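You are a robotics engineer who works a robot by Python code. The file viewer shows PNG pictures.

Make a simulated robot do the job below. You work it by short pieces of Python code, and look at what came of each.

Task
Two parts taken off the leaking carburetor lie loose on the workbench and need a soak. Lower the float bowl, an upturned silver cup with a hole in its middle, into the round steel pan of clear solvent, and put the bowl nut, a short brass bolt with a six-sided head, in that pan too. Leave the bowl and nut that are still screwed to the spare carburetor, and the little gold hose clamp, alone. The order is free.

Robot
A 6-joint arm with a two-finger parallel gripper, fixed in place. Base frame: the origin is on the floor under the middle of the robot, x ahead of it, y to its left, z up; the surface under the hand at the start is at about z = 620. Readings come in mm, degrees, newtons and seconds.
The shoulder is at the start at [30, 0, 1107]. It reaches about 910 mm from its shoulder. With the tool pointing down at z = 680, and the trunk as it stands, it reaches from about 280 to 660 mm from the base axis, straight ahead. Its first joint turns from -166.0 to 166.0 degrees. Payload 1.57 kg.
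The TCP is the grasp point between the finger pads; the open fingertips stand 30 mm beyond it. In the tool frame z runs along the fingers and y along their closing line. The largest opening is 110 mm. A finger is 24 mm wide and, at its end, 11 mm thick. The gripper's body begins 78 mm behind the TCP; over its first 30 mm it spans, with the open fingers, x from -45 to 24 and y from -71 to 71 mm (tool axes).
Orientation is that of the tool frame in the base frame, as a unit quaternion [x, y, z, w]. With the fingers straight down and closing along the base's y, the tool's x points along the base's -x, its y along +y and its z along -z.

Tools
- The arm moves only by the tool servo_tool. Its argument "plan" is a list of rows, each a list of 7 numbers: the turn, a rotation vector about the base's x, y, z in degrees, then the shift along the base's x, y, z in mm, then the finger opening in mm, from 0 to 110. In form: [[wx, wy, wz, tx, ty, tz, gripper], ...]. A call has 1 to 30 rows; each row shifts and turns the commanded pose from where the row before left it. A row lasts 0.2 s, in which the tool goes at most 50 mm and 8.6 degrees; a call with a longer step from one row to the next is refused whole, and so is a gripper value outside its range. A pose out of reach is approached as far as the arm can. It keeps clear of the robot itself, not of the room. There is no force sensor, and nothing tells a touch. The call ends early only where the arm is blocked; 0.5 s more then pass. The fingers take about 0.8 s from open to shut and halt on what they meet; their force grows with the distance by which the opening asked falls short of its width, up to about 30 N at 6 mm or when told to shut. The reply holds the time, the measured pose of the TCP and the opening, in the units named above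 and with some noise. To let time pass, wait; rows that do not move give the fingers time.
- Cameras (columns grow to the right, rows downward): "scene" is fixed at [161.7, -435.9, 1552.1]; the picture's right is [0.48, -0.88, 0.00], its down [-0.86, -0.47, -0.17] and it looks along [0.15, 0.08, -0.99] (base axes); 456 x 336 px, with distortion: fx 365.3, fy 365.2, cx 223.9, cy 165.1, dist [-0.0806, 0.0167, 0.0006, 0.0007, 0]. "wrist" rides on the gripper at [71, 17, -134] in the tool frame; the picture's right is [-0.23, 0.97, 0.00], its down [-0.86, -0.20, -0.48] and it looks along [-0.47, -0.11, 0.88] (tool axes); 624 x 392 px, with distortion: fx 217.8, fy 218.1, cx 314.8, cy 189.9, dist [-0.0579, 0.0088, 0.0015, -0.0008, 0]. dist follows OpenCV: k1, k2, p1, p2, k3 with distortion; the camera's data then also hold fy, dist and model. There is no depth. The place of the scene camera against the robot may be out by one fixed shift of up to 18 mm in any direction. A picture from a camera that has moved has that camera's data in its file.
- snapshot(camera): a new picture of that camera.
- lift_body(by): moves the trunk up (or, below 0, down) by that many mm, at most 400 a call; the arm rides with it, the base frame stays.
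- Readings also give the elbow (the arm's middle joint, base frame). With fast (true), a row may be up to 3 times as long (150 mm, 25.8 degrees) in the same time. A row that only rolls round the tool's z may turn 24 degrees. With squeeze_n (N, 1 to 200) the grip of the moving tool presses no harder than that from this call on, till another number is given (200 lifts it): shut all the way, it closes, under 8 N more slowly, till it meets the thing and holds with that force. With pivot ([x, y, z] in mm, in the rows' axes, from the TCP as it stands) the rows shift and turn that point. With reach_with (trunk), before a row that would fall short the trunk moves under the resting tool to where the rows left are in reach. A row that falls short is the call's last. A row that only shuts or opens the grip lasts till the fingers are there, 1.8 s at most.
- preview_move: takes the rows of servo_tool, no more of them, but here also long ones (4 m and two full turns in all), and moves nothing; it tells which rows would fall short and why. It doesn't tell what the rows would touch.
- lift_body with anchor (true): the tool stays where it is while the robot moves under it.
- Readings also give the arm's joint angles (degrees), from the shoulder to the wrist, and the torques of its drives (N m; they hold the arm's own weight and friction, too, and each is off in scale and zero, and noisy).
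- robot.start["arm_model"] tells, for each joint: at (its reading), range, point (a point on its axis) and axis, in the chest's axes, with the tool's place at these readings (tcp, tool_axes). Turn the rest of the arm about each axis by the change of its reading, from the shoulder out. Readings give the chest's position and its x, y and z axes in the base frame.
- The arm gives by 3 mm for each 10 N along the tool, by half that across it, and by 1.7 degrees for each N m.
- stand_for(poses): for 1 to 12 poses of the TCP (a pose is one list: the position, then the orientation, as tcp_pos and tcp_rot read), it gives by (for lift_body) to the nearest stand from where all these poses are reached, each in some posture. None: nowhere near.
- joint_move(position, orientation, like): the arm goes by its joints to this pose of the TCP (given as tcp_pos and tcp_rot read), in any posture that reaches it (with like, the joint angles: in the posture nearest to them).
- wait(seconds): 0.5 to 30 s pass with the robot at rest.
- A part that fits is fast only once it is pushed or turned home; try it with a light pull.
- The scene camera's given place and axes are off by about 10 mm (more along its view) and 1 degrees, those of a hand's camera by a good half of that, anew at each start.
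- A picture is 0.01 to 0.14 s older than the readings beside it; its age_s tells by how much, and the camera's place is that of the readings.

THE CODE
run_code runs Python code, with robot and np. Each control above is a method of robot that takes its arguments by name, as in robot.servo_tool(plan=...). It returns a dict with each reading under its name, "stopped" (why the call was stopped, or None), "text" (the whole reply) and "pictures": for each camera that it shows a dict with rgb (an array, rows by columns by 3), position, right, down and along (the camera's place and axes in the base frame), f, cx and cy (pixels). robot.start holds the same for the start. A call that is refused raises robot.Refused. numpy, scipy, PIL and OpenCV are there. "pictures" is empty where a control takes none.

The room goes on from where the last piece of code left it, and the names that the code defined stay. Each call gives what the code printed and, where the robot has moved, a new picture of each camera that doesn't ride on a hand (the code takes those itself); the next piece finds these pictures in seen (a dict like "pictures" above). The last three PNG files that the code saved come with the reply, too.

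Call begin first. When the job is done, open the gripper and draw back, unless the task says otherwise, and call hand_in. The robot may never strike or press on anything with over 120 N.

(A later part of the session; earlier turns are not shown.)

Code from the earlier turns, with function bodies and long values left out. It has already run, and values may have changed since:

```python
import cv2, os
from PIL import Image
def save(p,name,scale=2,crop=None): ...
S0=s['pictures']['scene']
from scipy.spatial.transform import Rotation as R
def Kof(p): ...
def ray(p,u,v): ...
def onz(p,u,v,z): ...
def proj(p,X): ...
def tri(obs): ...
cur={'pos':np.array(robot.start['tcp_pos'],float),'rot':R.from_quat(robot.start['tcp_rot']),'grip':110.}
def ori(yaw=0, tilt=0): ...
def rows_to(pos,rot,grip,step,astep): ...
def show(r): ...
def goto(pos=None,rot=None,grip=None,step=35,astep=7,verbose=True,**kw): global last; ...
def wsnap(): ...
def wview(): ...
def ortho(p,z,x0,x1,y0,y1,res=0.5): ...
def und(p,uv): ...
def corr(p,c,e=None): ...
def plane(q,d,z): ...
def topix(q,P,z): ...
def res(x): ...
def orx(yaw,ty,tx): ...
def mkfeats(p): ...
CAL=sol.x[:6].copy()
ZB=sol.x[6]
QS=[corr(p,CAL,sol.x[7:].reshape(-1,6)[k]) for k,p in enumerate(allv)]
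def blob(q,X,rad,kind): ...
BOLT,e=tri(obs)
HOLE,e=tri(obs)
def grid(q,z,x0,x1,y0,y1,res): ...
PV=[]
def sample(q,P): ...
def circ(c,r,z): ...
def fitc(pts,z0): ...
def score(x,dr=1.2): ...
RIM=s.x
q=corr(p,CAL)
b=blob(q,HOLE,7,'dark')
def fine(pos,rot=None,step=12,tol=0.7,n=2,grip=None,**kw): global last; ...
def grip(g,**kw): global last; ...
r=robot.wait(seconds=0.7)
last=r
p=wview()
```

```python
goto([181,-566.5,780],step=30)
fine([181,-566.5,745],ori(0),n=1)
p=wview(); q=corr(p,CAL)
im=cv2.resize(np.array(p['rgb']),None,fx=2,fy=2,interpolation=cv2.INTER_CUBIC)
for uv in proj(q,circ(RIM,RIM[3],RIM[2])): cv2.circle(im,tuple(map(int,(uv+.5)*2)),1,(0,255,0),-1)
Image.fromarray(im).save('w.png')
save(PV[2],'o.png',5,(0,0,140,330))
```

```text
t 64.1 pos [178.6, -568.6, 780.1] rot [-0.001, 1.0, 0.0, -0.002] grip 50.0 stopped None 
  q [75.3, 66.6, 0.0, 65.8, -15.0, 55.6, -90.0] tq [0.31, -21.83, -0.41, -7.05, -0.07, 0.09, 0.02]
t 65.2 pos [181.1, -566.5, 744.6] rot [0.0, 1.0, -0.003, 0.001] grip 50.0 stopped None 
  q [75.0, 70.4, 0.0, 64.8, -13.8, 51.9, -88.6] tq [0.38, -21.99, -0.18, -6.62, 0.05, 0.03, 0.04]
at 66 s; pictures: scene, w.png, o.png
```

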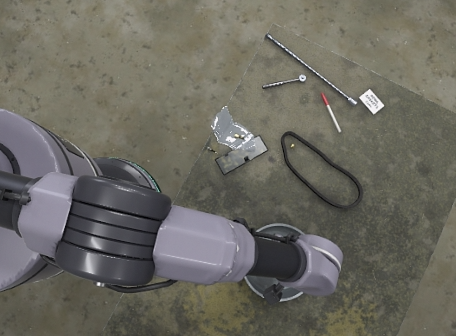

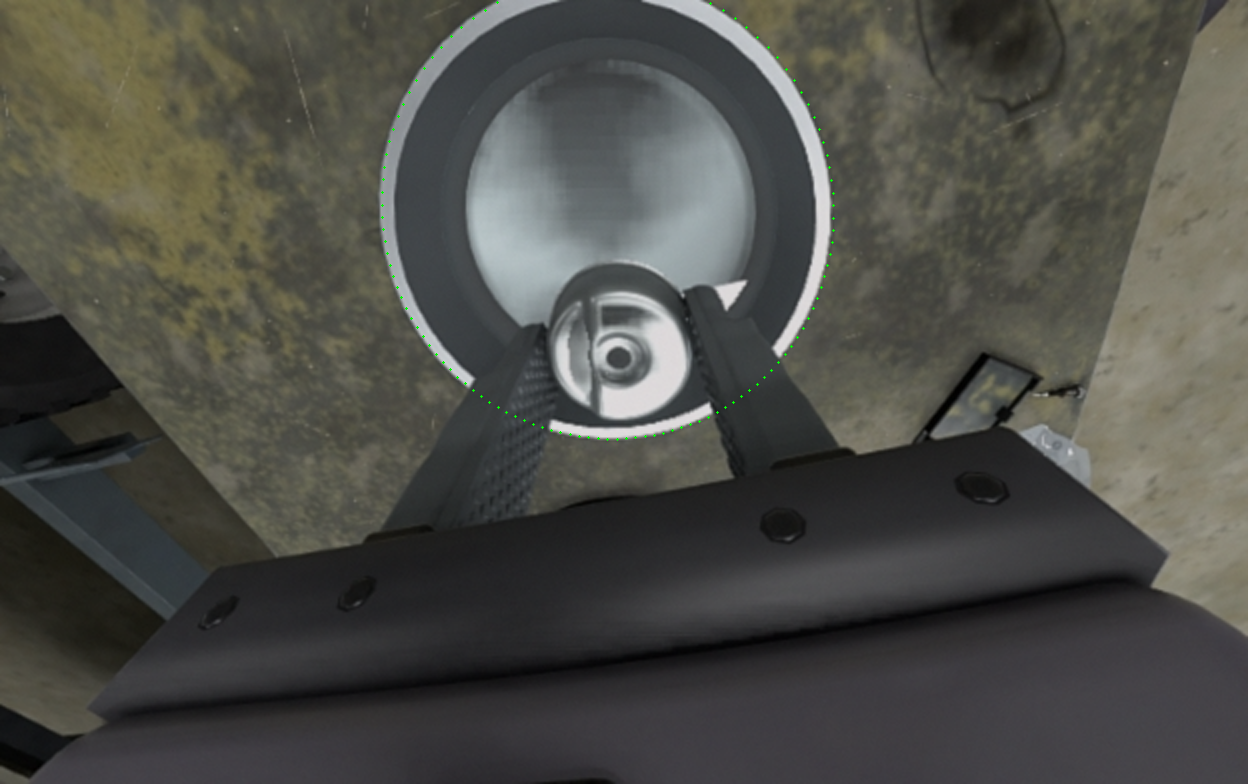

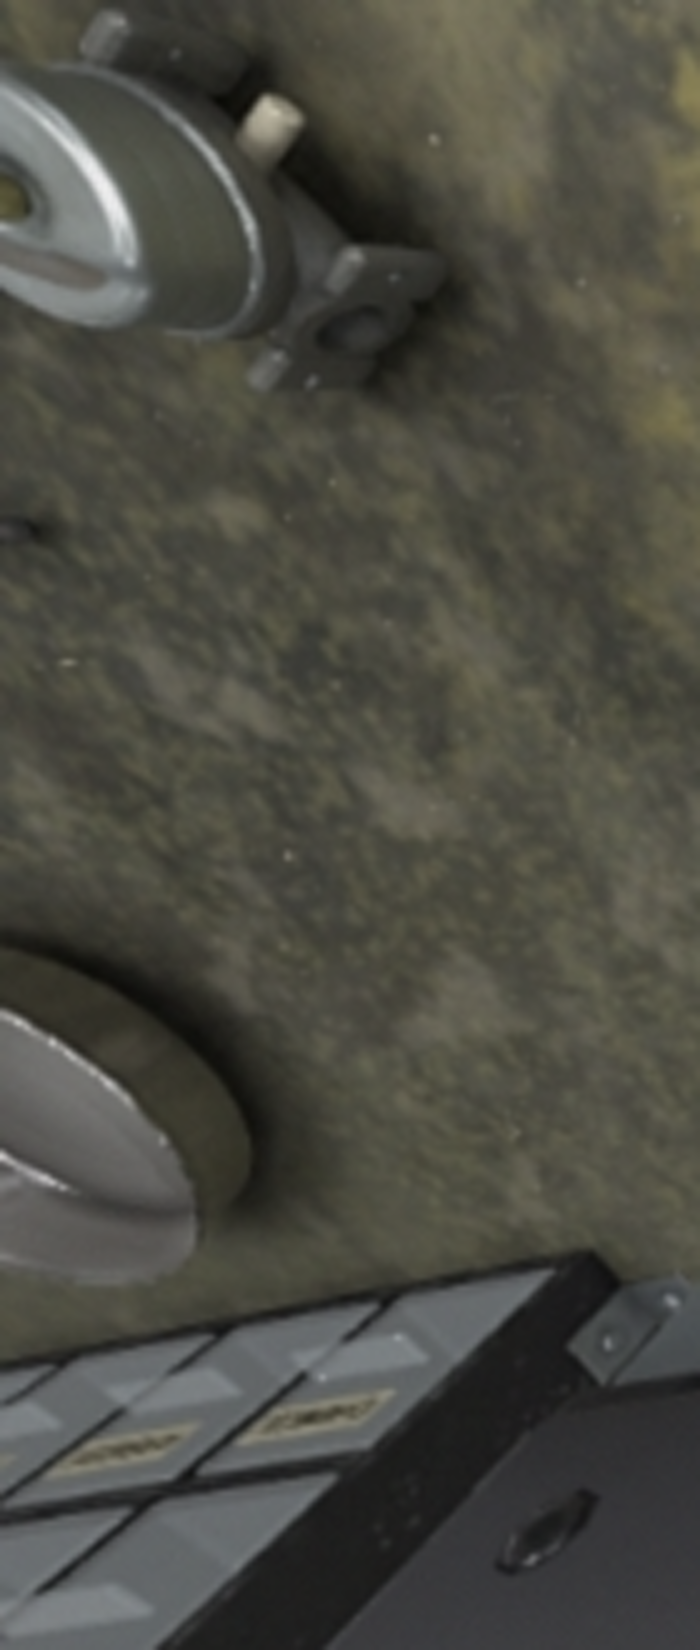

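```python
goto([181,-566.5,700],step=12)
goto([181,-566.5,668],step=5)
def tq(n=3):
    global last
    T=[];P=[]
    for k in range(n):
        r=robot.wait(seconds=0.5); T.append(r['joint torques']); P.append(r['tcp_pos']); last=r
    return np.mean(P,0),np.mean(T,0)
P0,T0=tq(); print(P0,T0)
p=wview(); ims=[p['rgb'][90:260,200:440]]
for z in (665,662,659.5):
    goto([181,-566.5,z],verbose=False); P,T=tq(); print(z,P,T-T0,last['grip_width'])
    p=wview(); ims.append(p['rgb'][90:260,200:440])
    if T[1]-T0[1]>2: break
while len(ims)<4: ims.append(ims[0]*0)
save(np.vstack([np.hstack(ims[k:k+2]) for k in (0,2)]),'m.png',3)
```

```text
t 66.9 pos [182.3, -564.8, 701.3] rot [0.0, 1.0, -0.003, 0.001] grip 50.0 stopped None 
  q [74.9, 76.5, 0.0, 60.7, -13.1, 49.6, -87.8] tq [0.28, -22.01, -0.45, -6.56, 0.0, -0.01, 0.04]
t 68.6 pos [182.5, -566.0, 669.4] rot [0.0, 1.0, -0.003, 0.001] grip 50.0 stopped None 
  q [74.9, 81.5, 0.0, 56.3, -12.9, 48.9, -87.6] tq [0.62, -21.42, -0.56, -6.37, 0.01, 0.01, 0.1]
[ 182.3 -565.8  669.3] [  0.43 -21.88  -0.24  -6.2   -0.04   0.03  -0.01]
665 [ 182.7 -564.9  666.4] [-0.18  0.   -0.15 -0.2   0.04 -0.02  0.03] 50.0
662 [ 182.7  -565.7   662.83] [-0.33  0.08 -0.1  -0.28  0.01  0.01 -0.  ] 50.0
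659.5 [ 182.8  -565.13  660.5 ] [-0.42  0.18 -0.35 -0.21  0.03  0.01  0.01] 50.0
at 78 s; pictures: scene, m.png
```

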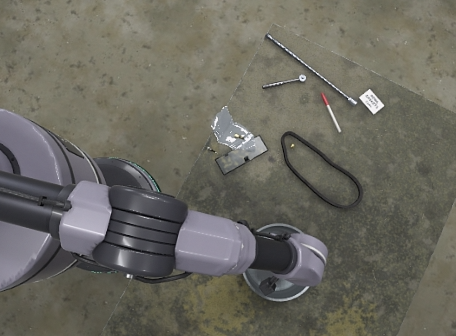

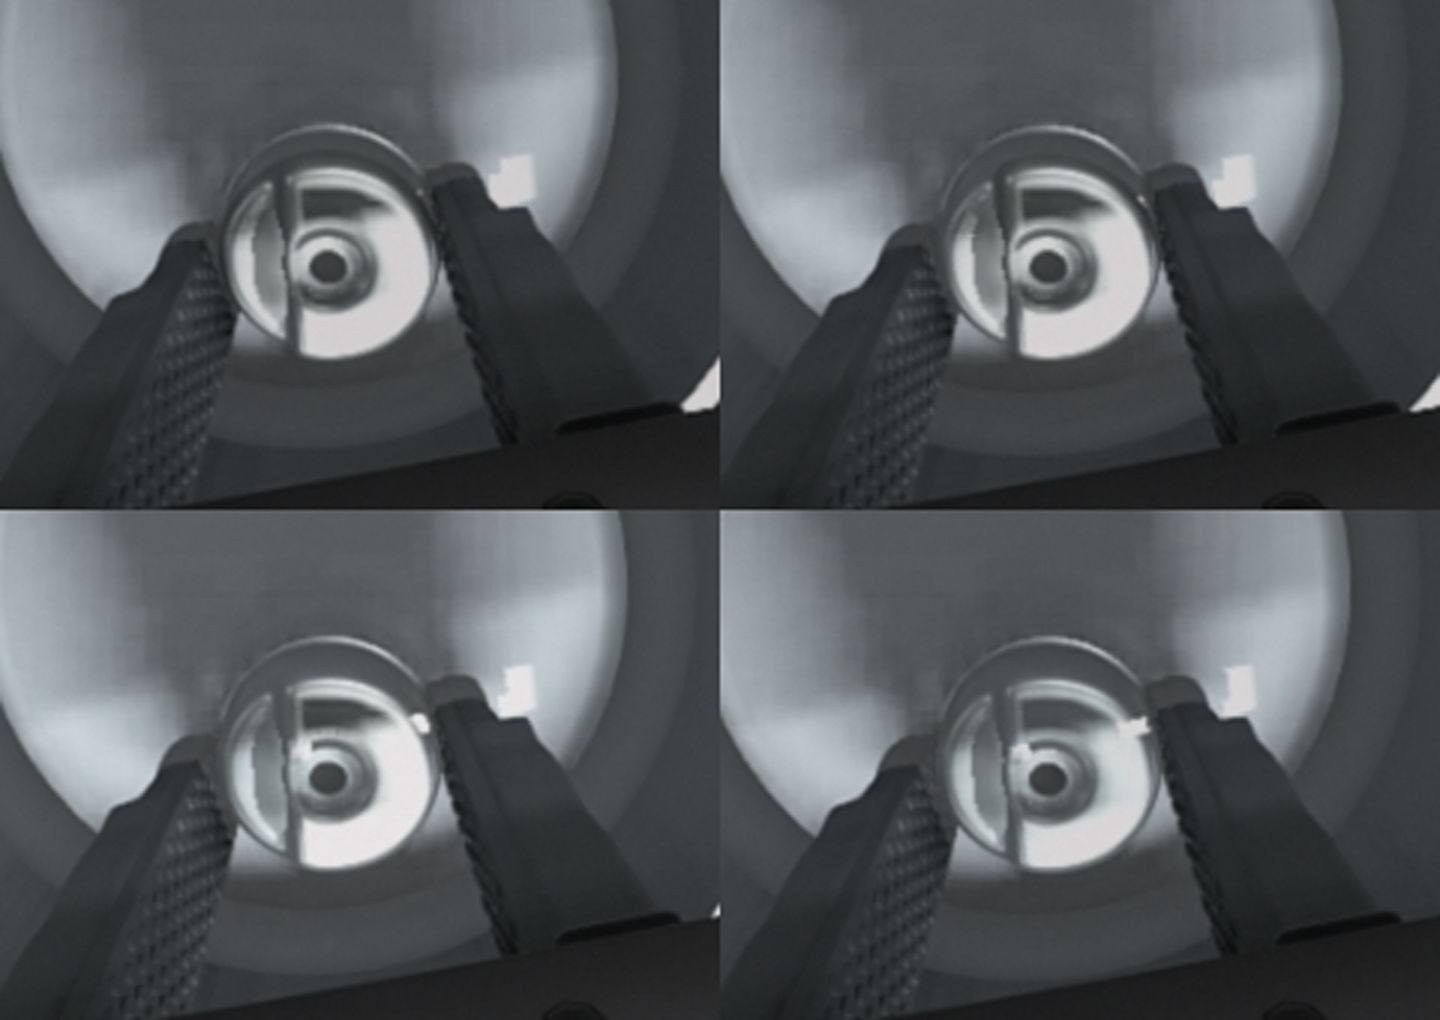

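```python
ims=[]
for z in (658,656.5,655,653.5):
    goto([181,-566.5,z],verbose=False); P,T=tq(2); print(z,P,T-T0,last['grip_width'])
    p=wview(); ims.append(p['rgb'][90:260,200:440])
    if T[1]-T0[1]>1.2: break
while len(ims)<4: ims.append(ims[0]*0)
save(np.vstack([np.hstack(ims[k:k+2]) for k in (0,2)]),'m.png',3)
```

```text
658 [ 182.5 -565.1  658.8] [-0.04  0.12 -0.29 -0.26  0.    0.02  0.  ] 50.0
656.5 [ 182.4 -564.9  657.3] [-0.27  0.18 -0.22 -0.18 -0.    0.03  0.  ] 50.0
655 [ 183.4 -564.6  657.1] [ 0.01  1.4  -0.17  0.33  0.02 -0.03  0.02] 50.0
at 84 s; pictures: scene, m.png
```

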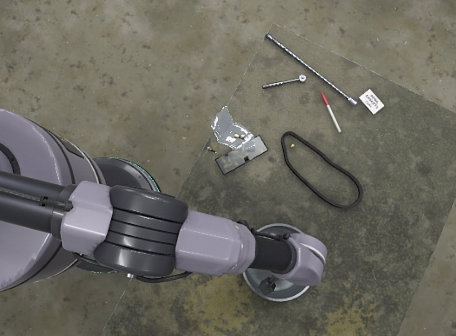

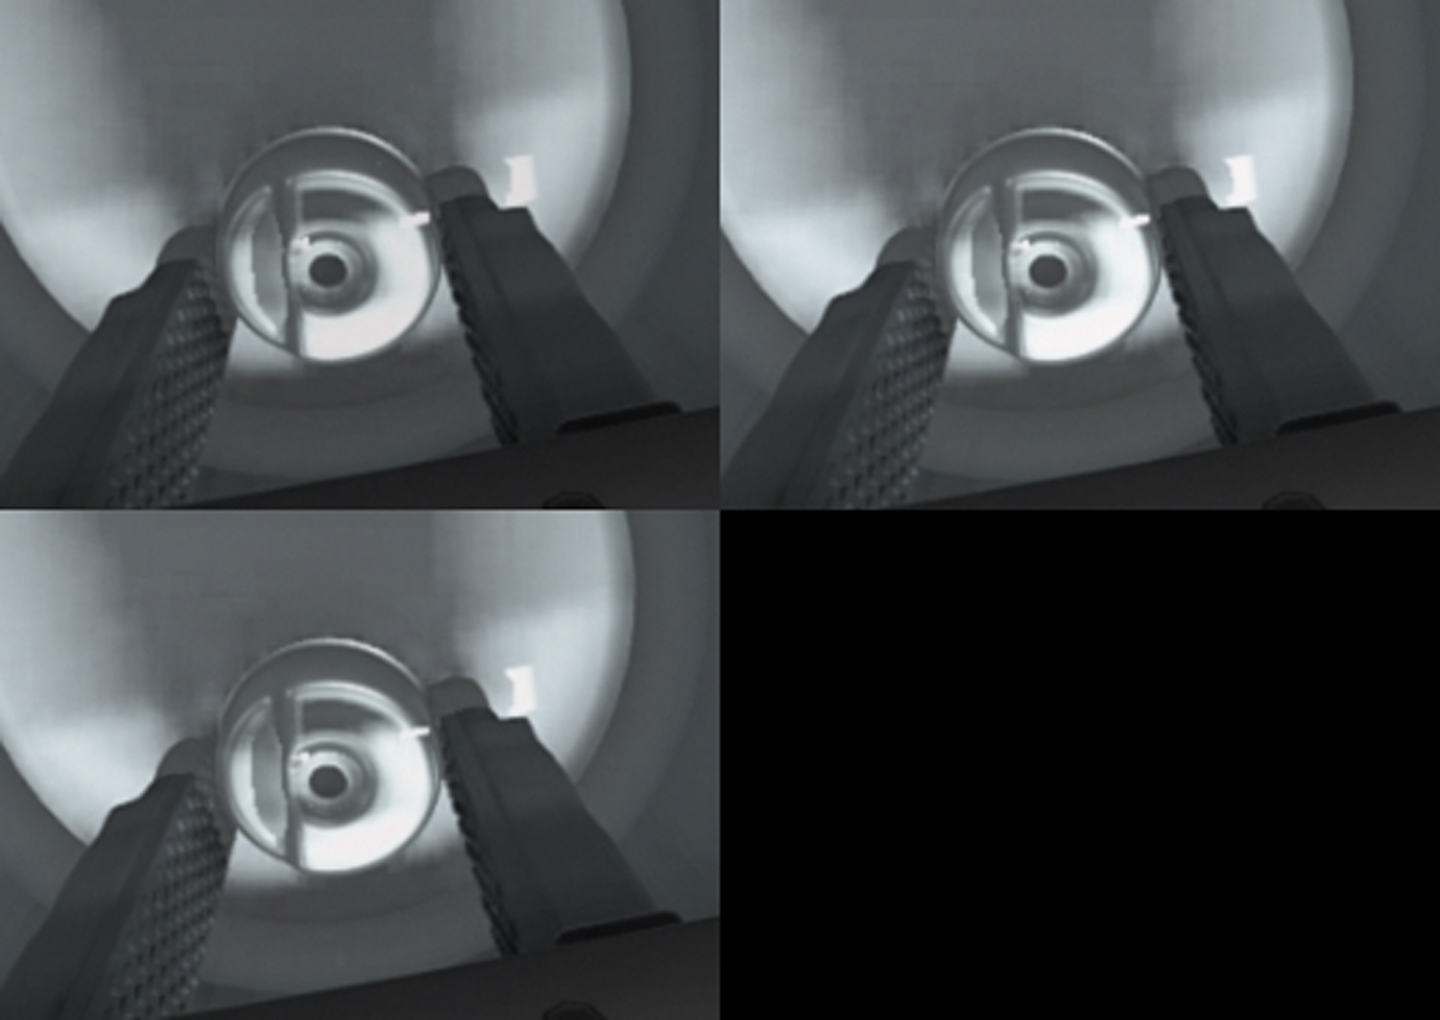

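```python
grip(64)
robot.wait(seconds=0.5)
goto([181,-566.5,700],step=6)
goto([175,-566.5,750],step=15)
robot.wait(seconds=4)
p=wview(); save(p,'w.png',2)
```

```text
t 85.2 pos [182.2, -565.5, 656.3] rot [0.0, 1.0, -0.002, 0.001] grip 63.8 stopped None 
  q [74.9, 83.4, 0.0, 54.6, -12.9, 48.7, -87.5] tq [0.14, -22.17, -0.54, -6.09, -0.04, 0.02, 0.01]
t 87.6 pos [182.5, -564.9, 702.5] rot [0.0, 1.0, -0.003, 0.001] grip 63.8 stopped None 
  q [74.9, 76.5, 0.0, 60.7, -13.1, 49.5, -87.7] tq [0.38, -20.94, -0.69, -6.38, -0.13, 0.04, 0.01]
t 88.9 pos [176.6, -565.1, 751.1] rot [0.0, 1.0, -0.002, 0.001] grip 63.8 stopped None 
  q [75.3, 69.3, 0.0, 66.2, -13.7, 51.6, -88.8] tq [-0.13, -21.2, -0.34, -6.75, -0.05, 0.12, 0.01]
at 93 s; pictures: scene, w.png
```

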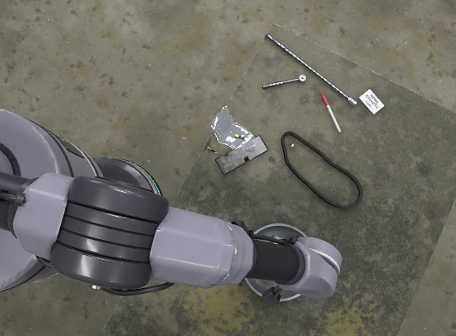

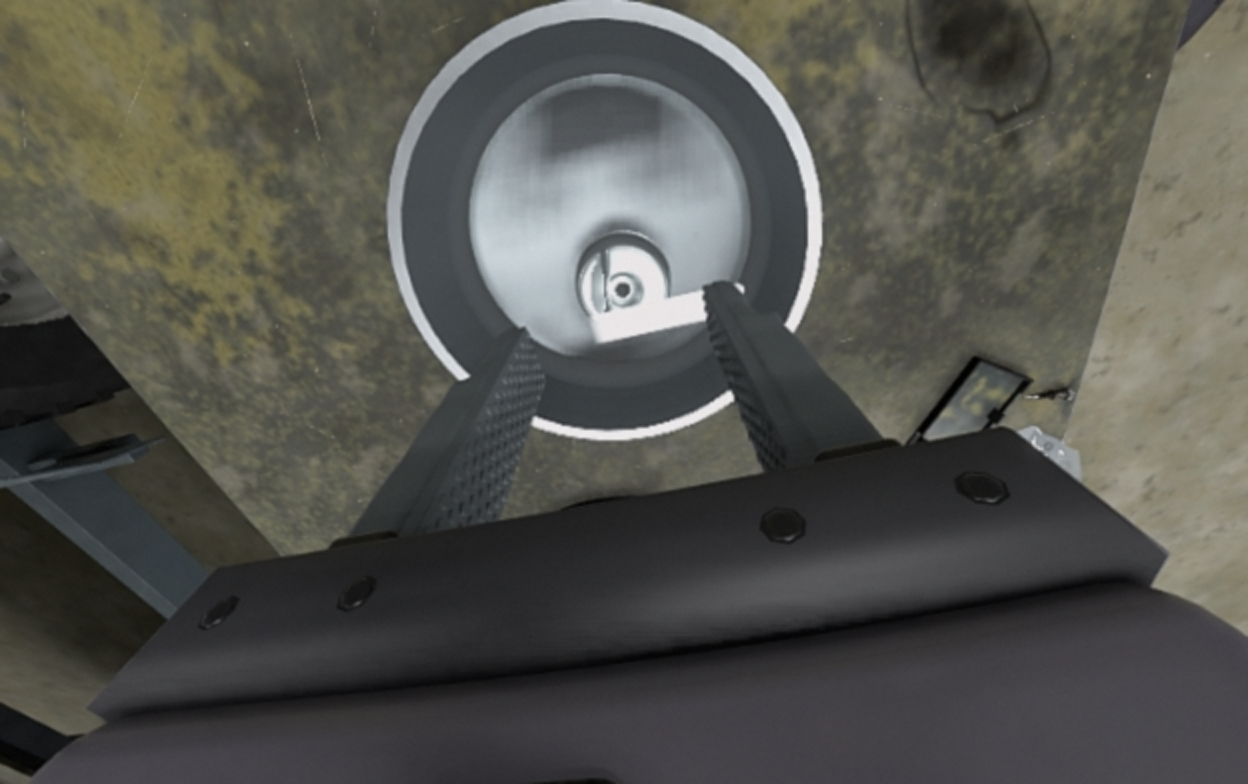

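```python
goto([175,-566.5,775],step=25)
goto([392.8,-332.5,760],ori(-82),grip=24,astep=7)
fine([392.8,-332.5,675],ori(-82),step=20,n=1)
p=wview(); q=corr(p,CAL); show(last)
b=blob(q,BOLT,25,'brass'); print(onz(q,*b,BOLT[2]))
save(p,'w.png',4,(200,60,440,260))
im=grid(q,BOLT[2],360,430,-380,-300,0.1)
Image.fromarray(im).save('m.png')
```

```text
t 94.0 pos [175.7, -565.7, 775.7] rot [0.0, 1.0, -0.002, 0.001] grip 63.8 stopped None 
  q [75.5, 66.3, 0.0, 67.3, -14.4, 53.8, -89.6] tq [0.27, -21.03, -0.51, -7.11, -0.11, 0.04, -0.03]
t 96.8 pos [394.6, -330.6, 760.9] rot [0.658, 0.753, -0.003, 0.0] grip 24.1 stopped None 
  q [41.8, 56.9, 0.0, 94.4, -9.5, 33.3, 32.9] tq [-0.05, -18.34, -0.27, -5.11, -0.04, -0.02, 0.06]
t 98.3 pos [391.9, -332.3, 674.6] rot [0.654, 0.756, 0.001, 0.0] grip 24.1 stopped None 
  q [42.6, 69.3, 0.0, 87.5, -6.3, 27.0, 31.7] tq [-0.11, -20.05, -0.12, -4.39, 0.11, 0.06, 0.03]
t 98.3 pos [391.9, -332.3, 674.6] rot [0.654, 0.756, 0.001, 0.0] grip 24.1 stopped None 
  q [42.6, 69.3, 0.0, 87.5, -6.3, 27.0, 31.7] tq [-0.11, -20.05, -0.12, -4.39, 0.11, 0.06, 0.03]
[ 394.67 -339.6   625.75]
at 99 s; pictures: scene, w.png, m.png
```

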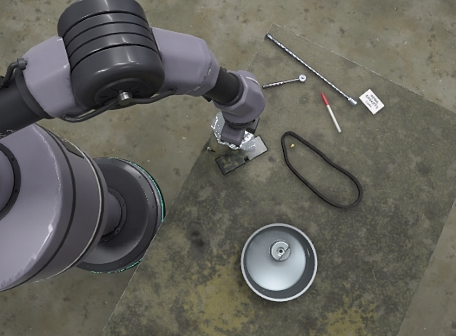

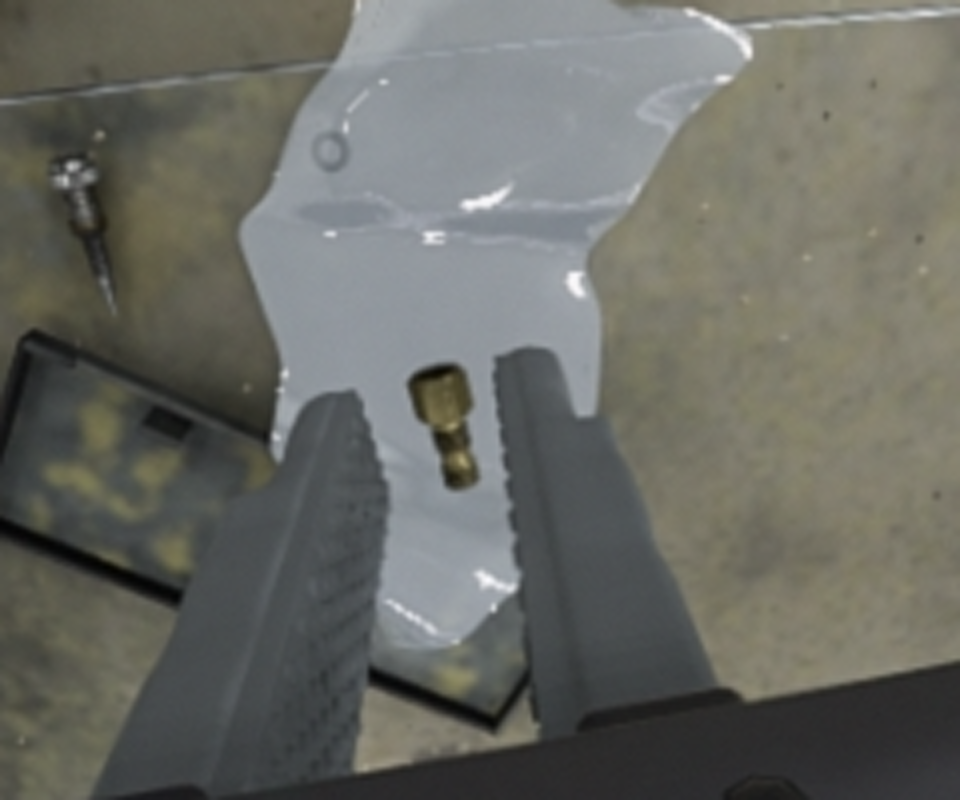

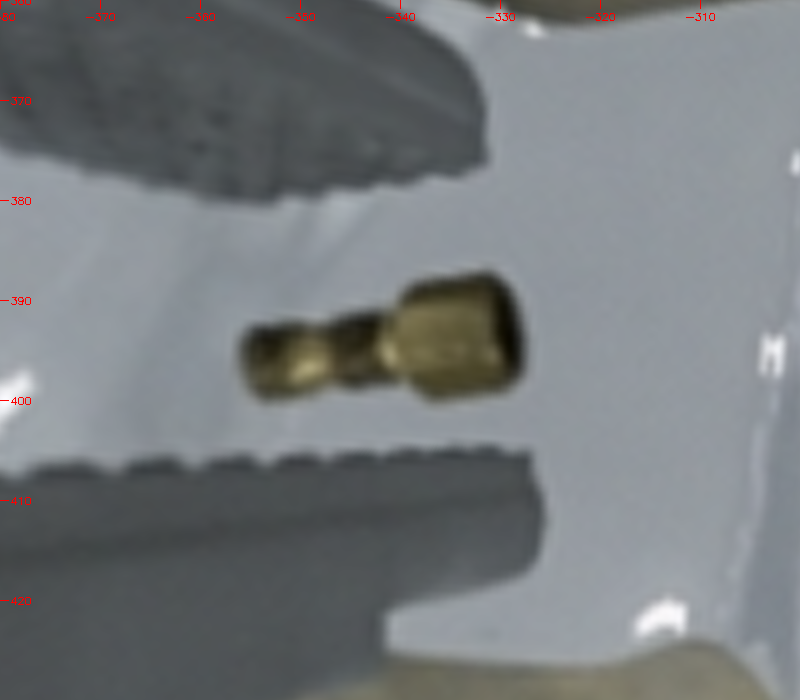

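```python
def rel(d,g=None,n=1,**kw):
    global last
    g=cur['grip'] if g is None else g
    d=np.array(d,float)
    r=robot.servo_tool(plan=[[0,0,0,*map(float,d/n),g]]*n+[[0,0,0,0,0,0,g]],**kw); last=r
    cur['pos']=np.array(r['tcp_pos'],float); cur['grip']=g; show(r); return r
rel(np.array([393.0,-331.5,660])-last['tcp_pos'],g=21,n=2)
P0,T0=tq(2)
rel(np.array([393.0,-331.5,655])-P0)
P,T=tq(2); print(P,T-T0)
rel(np.array([393.0,-331.5,652.3])-P)
P,T=tq(2); print(P,T-T0)
p=wview(); save(p,'w.png',6,(240,90,400,230))
```

```text
t 99.6 pos [394.2, -330.5, 659.1] rot [0.654, 0.756, 0.001, 0.0] grip 20.8 stopped None 
  q [42.4, 71.6, 0.0, 85.9, -6.1, 26.2, 32.2] tq [0.16, -19.76, -0.31, -4.31, 0.08, 0.0, 0.01]
t 101.0 pos [391.8, -332.5, 655.9] rot [0.654, 0.756, 0.001, 0.0] grip 20.8 stopped None 
  q [42.6, 72.1, 0.0, 85.7, -6.0, 25.8, 32.0] tq [0.45, -19.89, 0.02, -4.05, 0.0, 0.03, 0.02]
[ 391.8 -332.4  656.1] [ 0.12  0.28  0.34 -0.18  0.    0.06  0.01]
t 102.8 pos [392.4, -331.6, 652.7] rot [0.654, 0.756, 0.001, 0.0] grip 20.8 stopped None 
  q [42.5, 72.6, 0.0, 85.1, -6.1, 25.8, 32.3] tq [0.63, -19.65, -0.39, -4.12, -0.02, 0.03, 0.0]
[ 392.3 -331.6  652.7] [ 0.2   0.24  0.53  0.14 -0.03  0.04  0.01]
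at 104 s; pictures: scene, w.png
```

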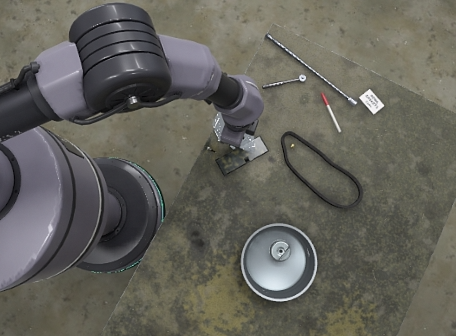

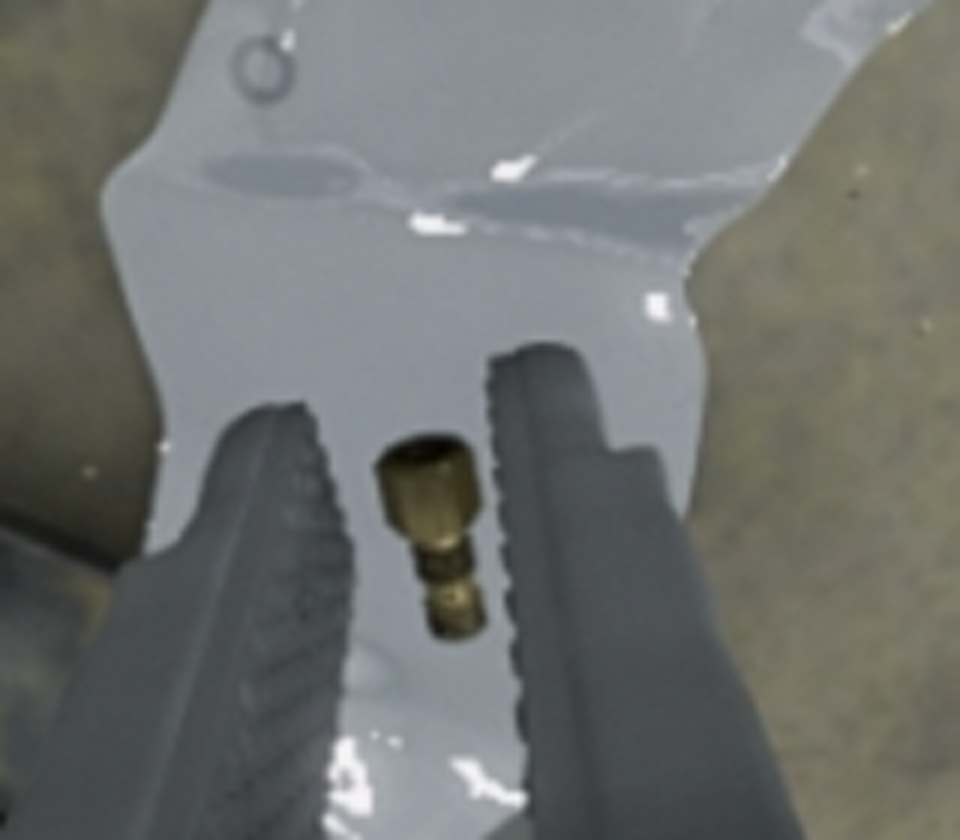

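```python
rel([0.6,0,-1.0])
P,T=tq(2); print(P,T-T0)
grip(0,squeeze_n=15)
r=robot.wait(seconds=0.7); show(r); last=r
ZG=r['tcp_pos'][2]
p=wview(); a=p['rgb'][60:230,220:420]
rel([0,0,15],n=4)
p=wview(); b=p['rgb'][60:230,220:420]
save(np.hstack([a,b]),'w.png',4)
```

```text
t 104.9 pos [395.4, -332.7, 652.4] rot [0.654, 0.756, 0.001, 0.0] grip 20.8 stopped None 
  q [42.4, 72.9, 0.0, 84.7, -6.2, 26.1, 32.3] tq [-0.29, -19.74, -0.32, -4.56, -0.06, 0.02, 0.04]
[ 395.3 -332.7  652.5] [-0.14  0.24  0.39  0.03  0.07  0.04 -0.03]
t 107.8 pos [395.1, -332.3, 652.3] rot [0.655, 0.756, 0.001, 0.0] grip 11.9 stopped None 
  q [42.4, 72.8, 0.0, 84.8, -6.3, 25.9, 32.6] tq [0.11, -18.34, -0.31, -4.13, -0.09, 0.02, 0.01]
t 108.6 pos [395.1, -332.3, 652.5] rot [0.655, 0.756, 0.001, 0.0] grip 11.9 stopped None 
  q [42.4, 72.8, 0.0, 84.8, -6.3, 25.9, 32.7] tq [0.22, -19.17, -0.51, -4.61, -0.03, 0.05, 0.06]
t 110.3 pos [395.0, -332.7, 667.4] rot [0.654, 0.756, 0.001, 0.0] grip 11.9 stopped None 
  q [42.3, 70.4, 0.0, 86.6, -6.5, 26.6, 32.5] tq [0.51, -19.66, -0.58, -4.86, 0.0, 0.05, 0.03]
at 111 s; pictures: scene, w.png
```

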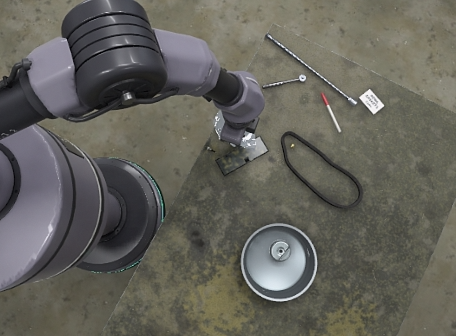

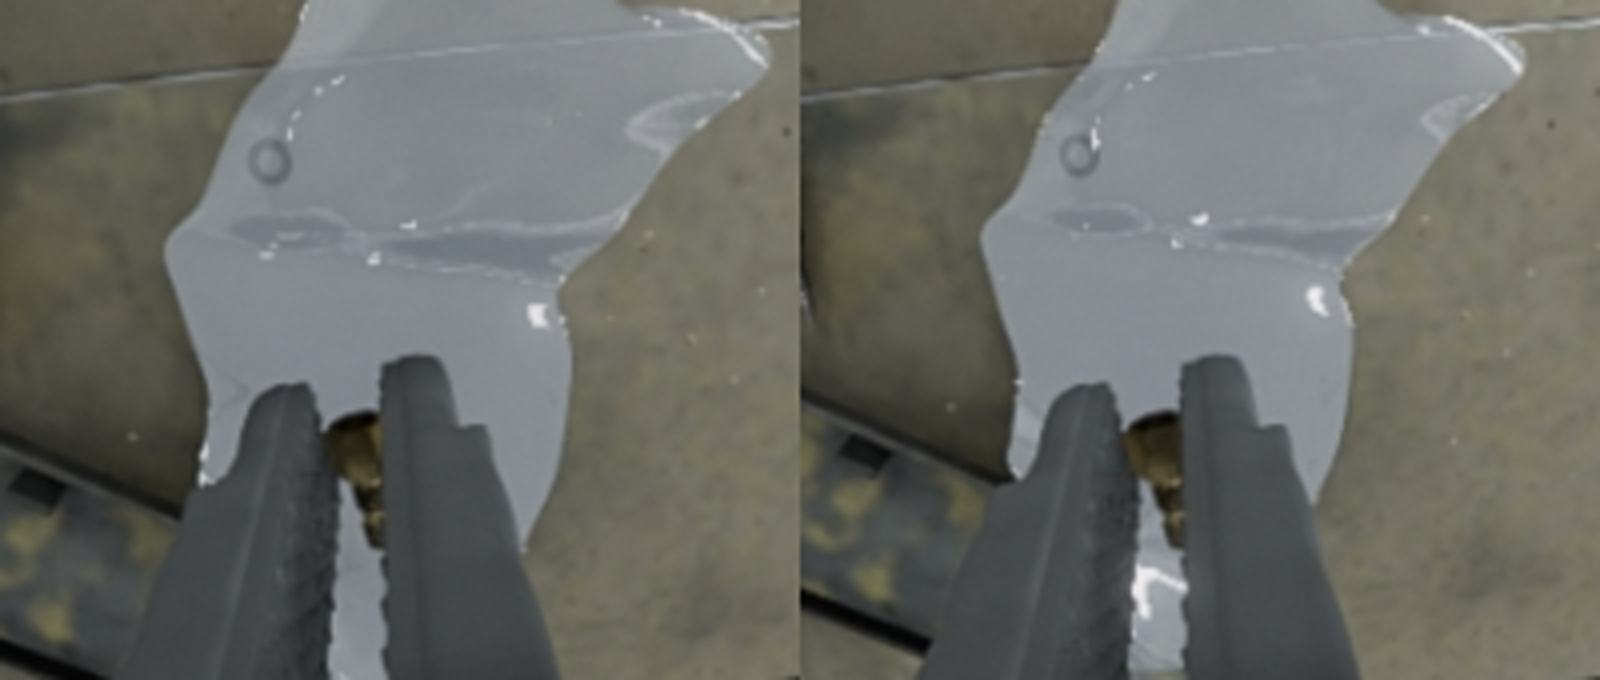

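```python
cur['rot']=ori(-82)
goto([395,-335,765],step=15)
p=wview(); a=p['rgb'][60:230,220:420]
goto([121,-566.5,765],ori(0),step=22,astep=5)
p=wview(); b=p['rgb'][60:230,220:420]
save(np.hstack([a,b]),'w0.png',4); save(p,'w.png',2)
```

```text
t 112.6 pos [394.9, -334.9, 763.9] rot [0.655, 0.756, 0.001, 0.001] grip 11.9 stopped None 
  q [42.6, 56.7, 0.0, 93.7, -8.6, 34.3, 30.3] tq [0.76, -19.02, -0.82, -5.25, -0.08, 0.05, 0.02]
t 117.0 pos [121.5, -565.7, 764.7] rot [-0.001, 1.0, 0.003, -0.002] grip 11.9 stopped None 
  q [80.8, 66.5, 0.0, 69.8, -13.9, 51.4, -94.3] tq [-0.05, -21.43, -0.38, -6.25, -0.08, 0.02, -0.06]
at 117 s; pictures: scene, w0.png, w.png
```

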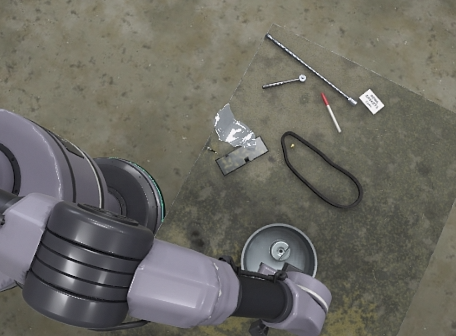

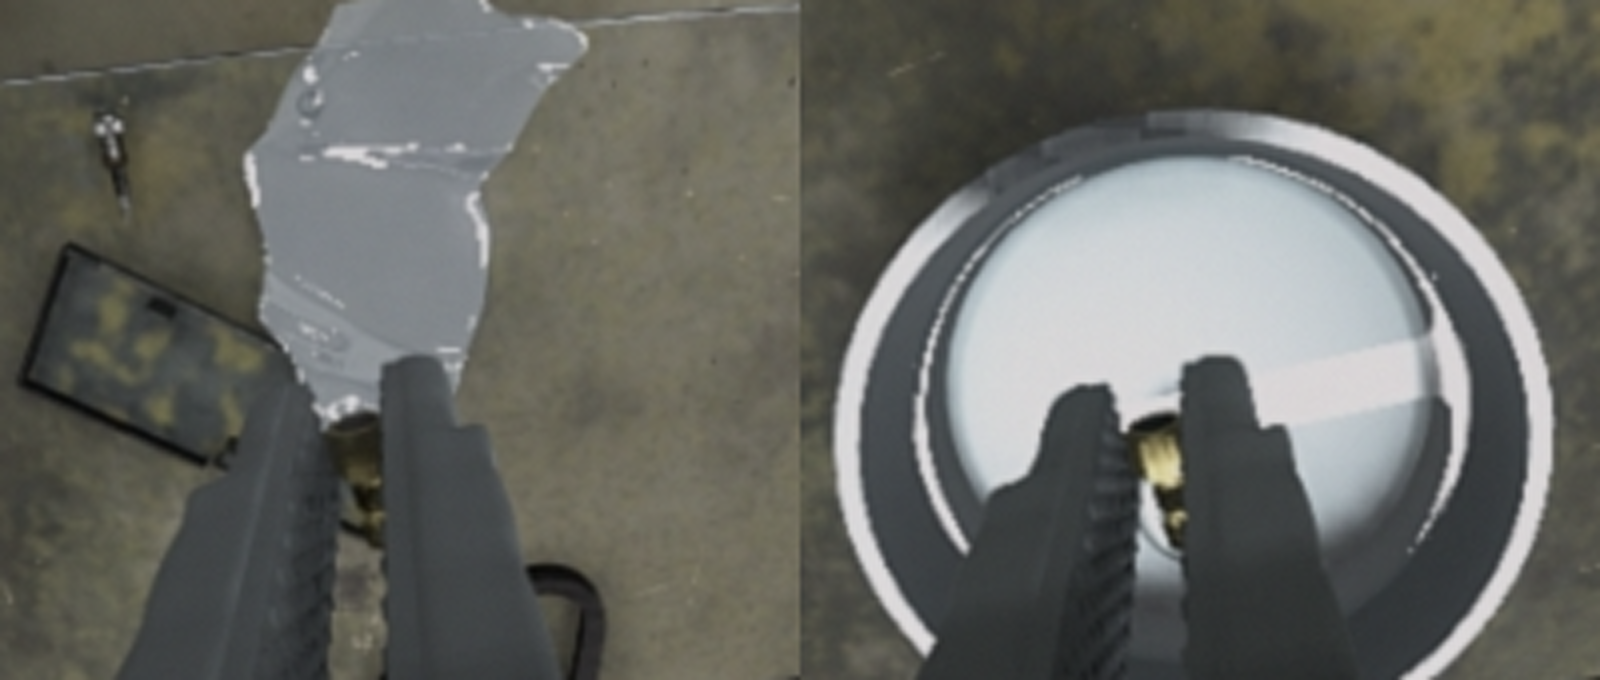

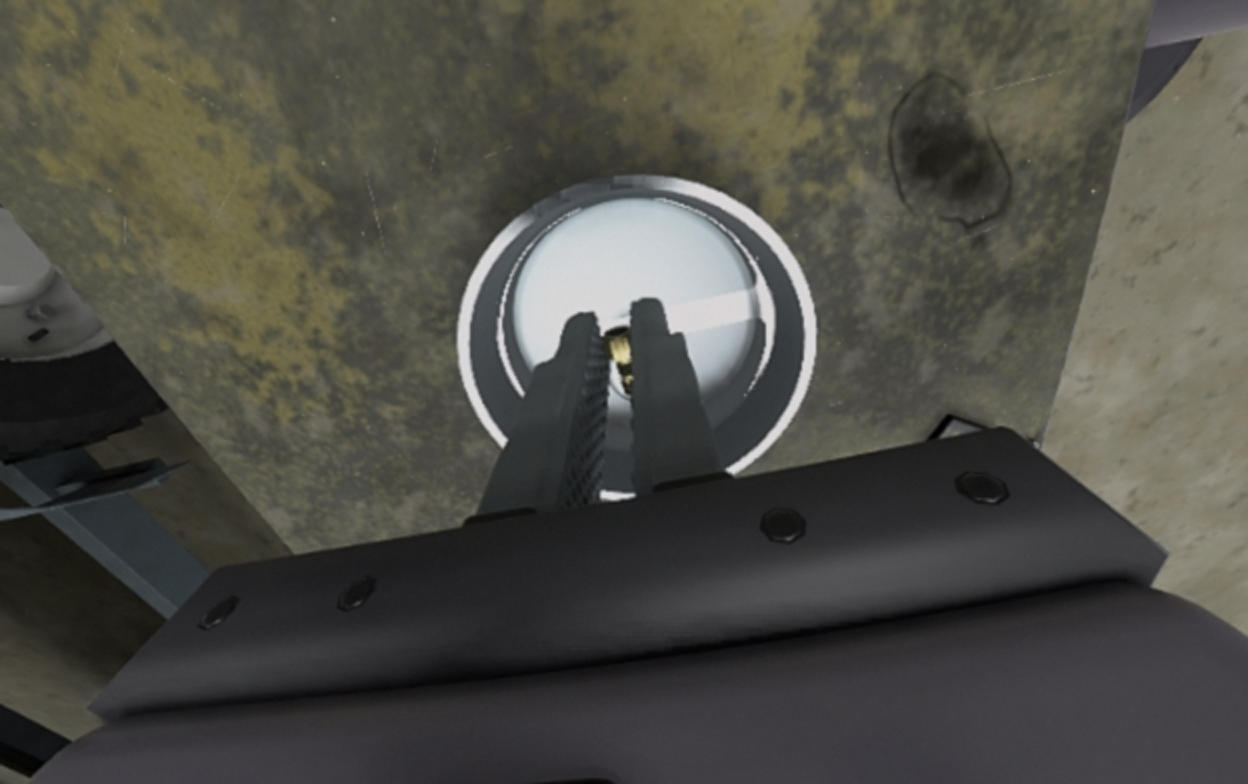

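```python
goto([121,-566.5,700],step=14)
goto([121,-566.5,662],step=5)
P0,T0=tq(2); print(P0,T0)
rel([0,0,657-P0[2]],n=2)
P,T=tq(2); print(P,T-T0)
p=wview(); save(p,'w.png',2)
```

```text
t 118.8 pos [121.1, -566.2, 698.9] rot [-0.001, 1.0, 0.001, -0.001] grip 11.9 stopped None 
  q [80.8, 75.0, 0.0, 64.9, -12.4, 46.8, -93.0] tq [0.17, -21.74, -0.49, -6.2, 0.07, 0.09, 0.07]
t 120.8 pos [120.1, -564.5, 660.5] rot [-0.001, 1.0, 0.002, -0.001] grip 11.9 stopped None 
  q [80.9, 80.7, 0.0, 60.3, -12.0, 45.5, -92.7] tq [0.07, -21.56, -0.23, -5.96, 0.06, 0.06, 0.03]
[ 120.1 -564.5  660.8] [  0.34 -21.55  -0.44  -6.07  -0.02   0.05   0.02]
t 122.4 pos [120.3, -565.6, 656.4] rot [-0.001, 1.0, 0.001, -0.001] grip 11.9 stopped None 
  q [80.9, 81.3, 0.0, 59.7, -12.0, 45.4, -92.7] tq [0.56, -21.88, -0.6, -5.95, 0.07, -0.02, 0.05]
[ 120.3  -565.4   656.45] [-0.08 -0.09  0.13 -0.02  0.01 -0.01  0.  ]
at 124 s; pictures: scene, w.png
```

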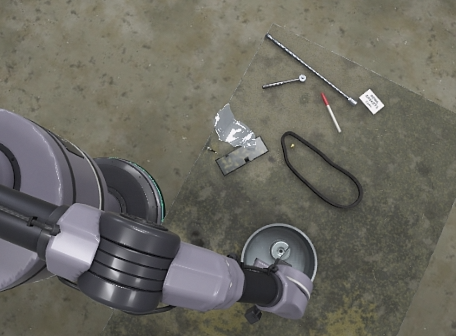

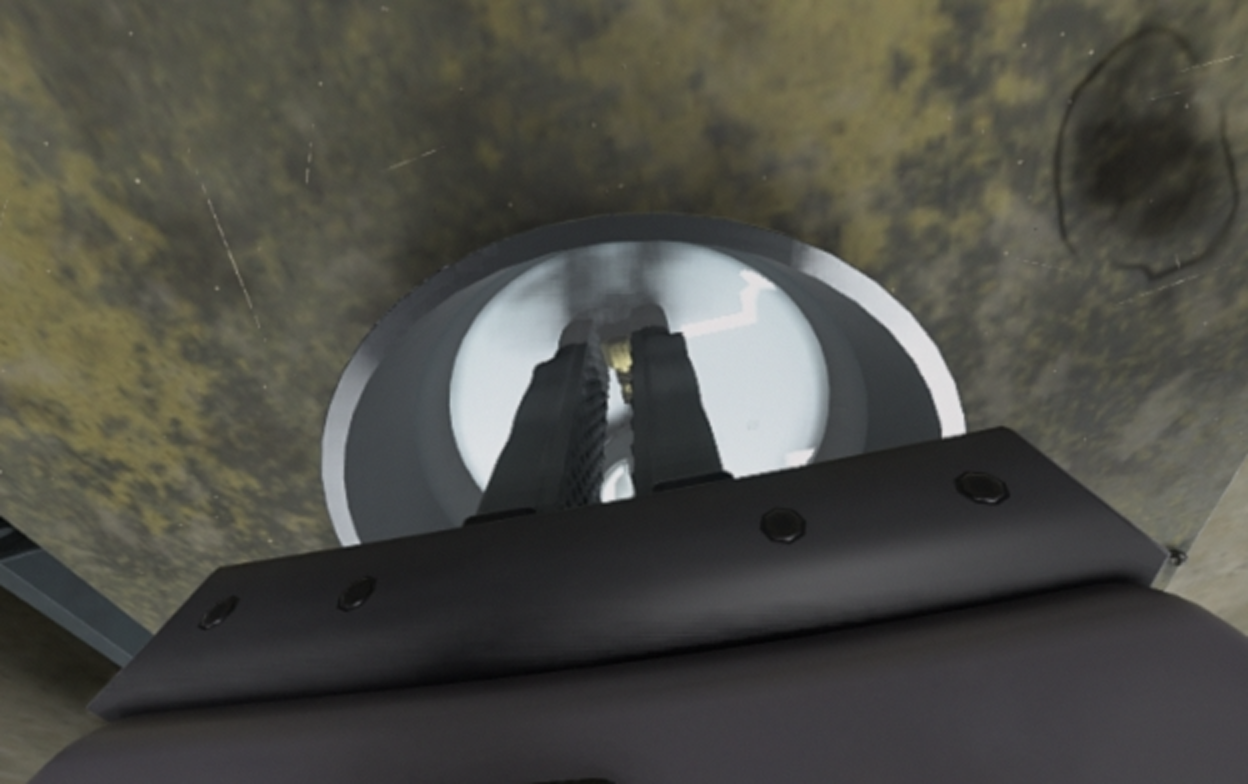

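```python
grip(28)
robot.wait(seconds=0.7)
cur['rot']=ori(0)
goto([121,-566,700],step=6)
goto([150,-566,750],step=15)
robot.wait(seconds=5)
goto([185,-566,790],grip=110,step=20)
p=wview(); save(p,'w.png',2); save(p,'wc.png',5,(220,30,410,210))
```

```text
t 125.1 pos [120.3, -565.4, 656.5] rot [-0.001, 1.0, 0.001, -0.001] grip 27.9 stopped None 
  q [80.9, 81.2, 0.0, 59.8, -12.0, 45.4, -92.6] tq [0.15, -21.79, -0.24, -6.25, -0.01, 0.07, 0.03]
t 127.8 pos [121.8, -565.6, 701.3] rot [-0.001, 1.0, 0.001, -0.001] grip 27.9 stopped None 
  q [80.8, 74.6, 0.0, 65.2, -12.4, 46.7, -92.9] tq [0.32, -20.7, -0.64, -6.33, -0.11, 0.06, -0.04]
t 129.0 pos [151.2, -564.1, 750.1] rot [-0.001, 1.0, 0.001, -0.001] grip 27.9 stopped None 
  q [77.8, 68.7, 0.0, 67.7, -13.6, 50.8, -91.1] tq [0.47, -20.68, -0.73, -6.63, -0.06, 0.12, -0.02]
t 135.2 pos [185.8, -566.1, 791.8] rot [-0.001, 1.0, 0.001, 0.0] grip 109.7 stopped None 
  q [74.6, 65.1, 0.0, 66.7, -15.0, 56.3, -89.6] tq [-0.32, -22.11, -0.44, -6.91, -0.08, 0.05, 0.02]
at 136 s; pictures: scene, w.png, wc.png
```

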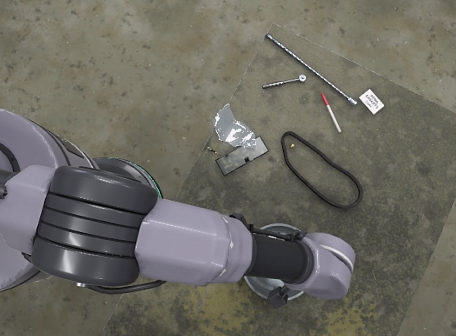

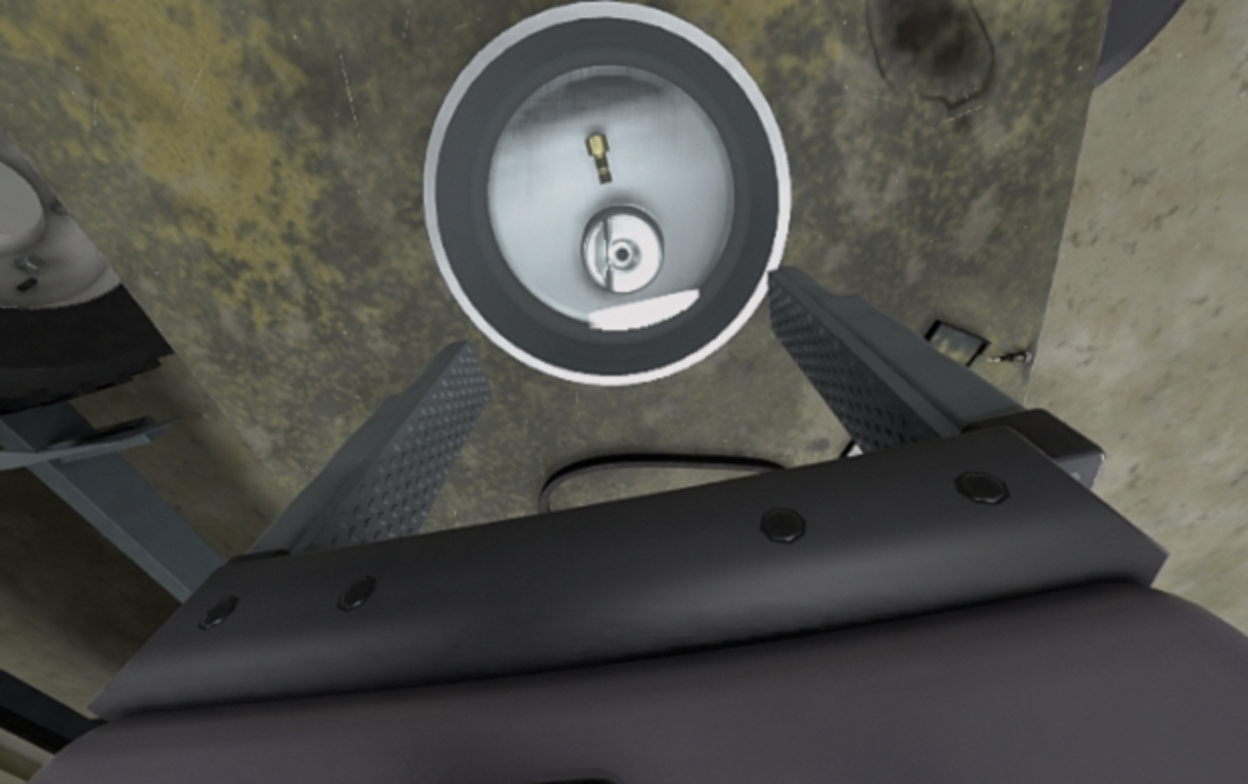

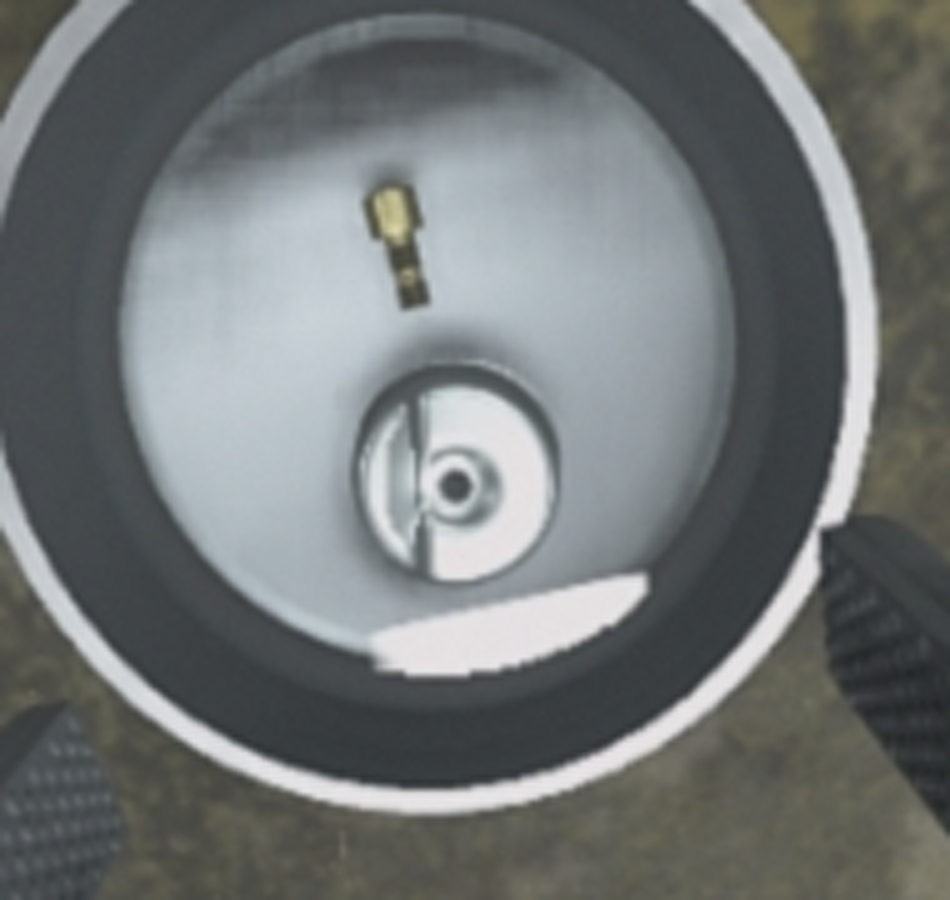

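```python
goto([185,-540,850],step=25)
goto([430,-353,830],ori(0))
p=wview(); q=corr(p,CAL)
a=grid(QS[0],ZB+1,290,540,-520,-230,0.45); b=grid(q,ZB+1,290,540,-520,-230,0.45)
Image.fromarray(np.hstack([a,b])).save('m.png')
goto([170,-353,936],ori(0))
S1=robot.snapshot(camera='scene')['pictures']['scene']
save(np.hstack([S0['rgb'][10:320,180:400],S1['rgb'][10:320,180:400]]),'s.png',3.5)
```

```text
t 136.8 pos [185.8, -540.3, 851.7] rot [-0.001, 1.0, 0.0, 0.0] grip 109.7 stopped None 
  q [73.9, 54.2, 0.0, 77.3, -15.1, 56.4, -89.0] tq [0.46, -19.94, -0.29, -6.86, -0.09, 0.07, -0.04]
t 139.0 pos [430.6, -351.1, 831.8] rot [-0.001, 1.0, 0.0, -0.001] grip 109.7 stopped None 
  q [41.2, 52.6, 0.0, 85.6, -13.1, 48.7, -53.8] tq [0.26, -19.75, -0.26, -6.51, -0.01, 0.06, 0.02]
t 141.7 pos [169.0, -351.4, 937.8] rot [-0.001, 1.0, 0.0, 0.001] grip 109.7 stopped None 
  q [68.6, 21.3, 0.0, 122.1, -10.7, 42.4, -80.0] tq [0.16, -12.55, -0.6, -5.91, 0.03, 0.09, 0.03]
at 142 s; pictures: scene, m.png, s.png
```

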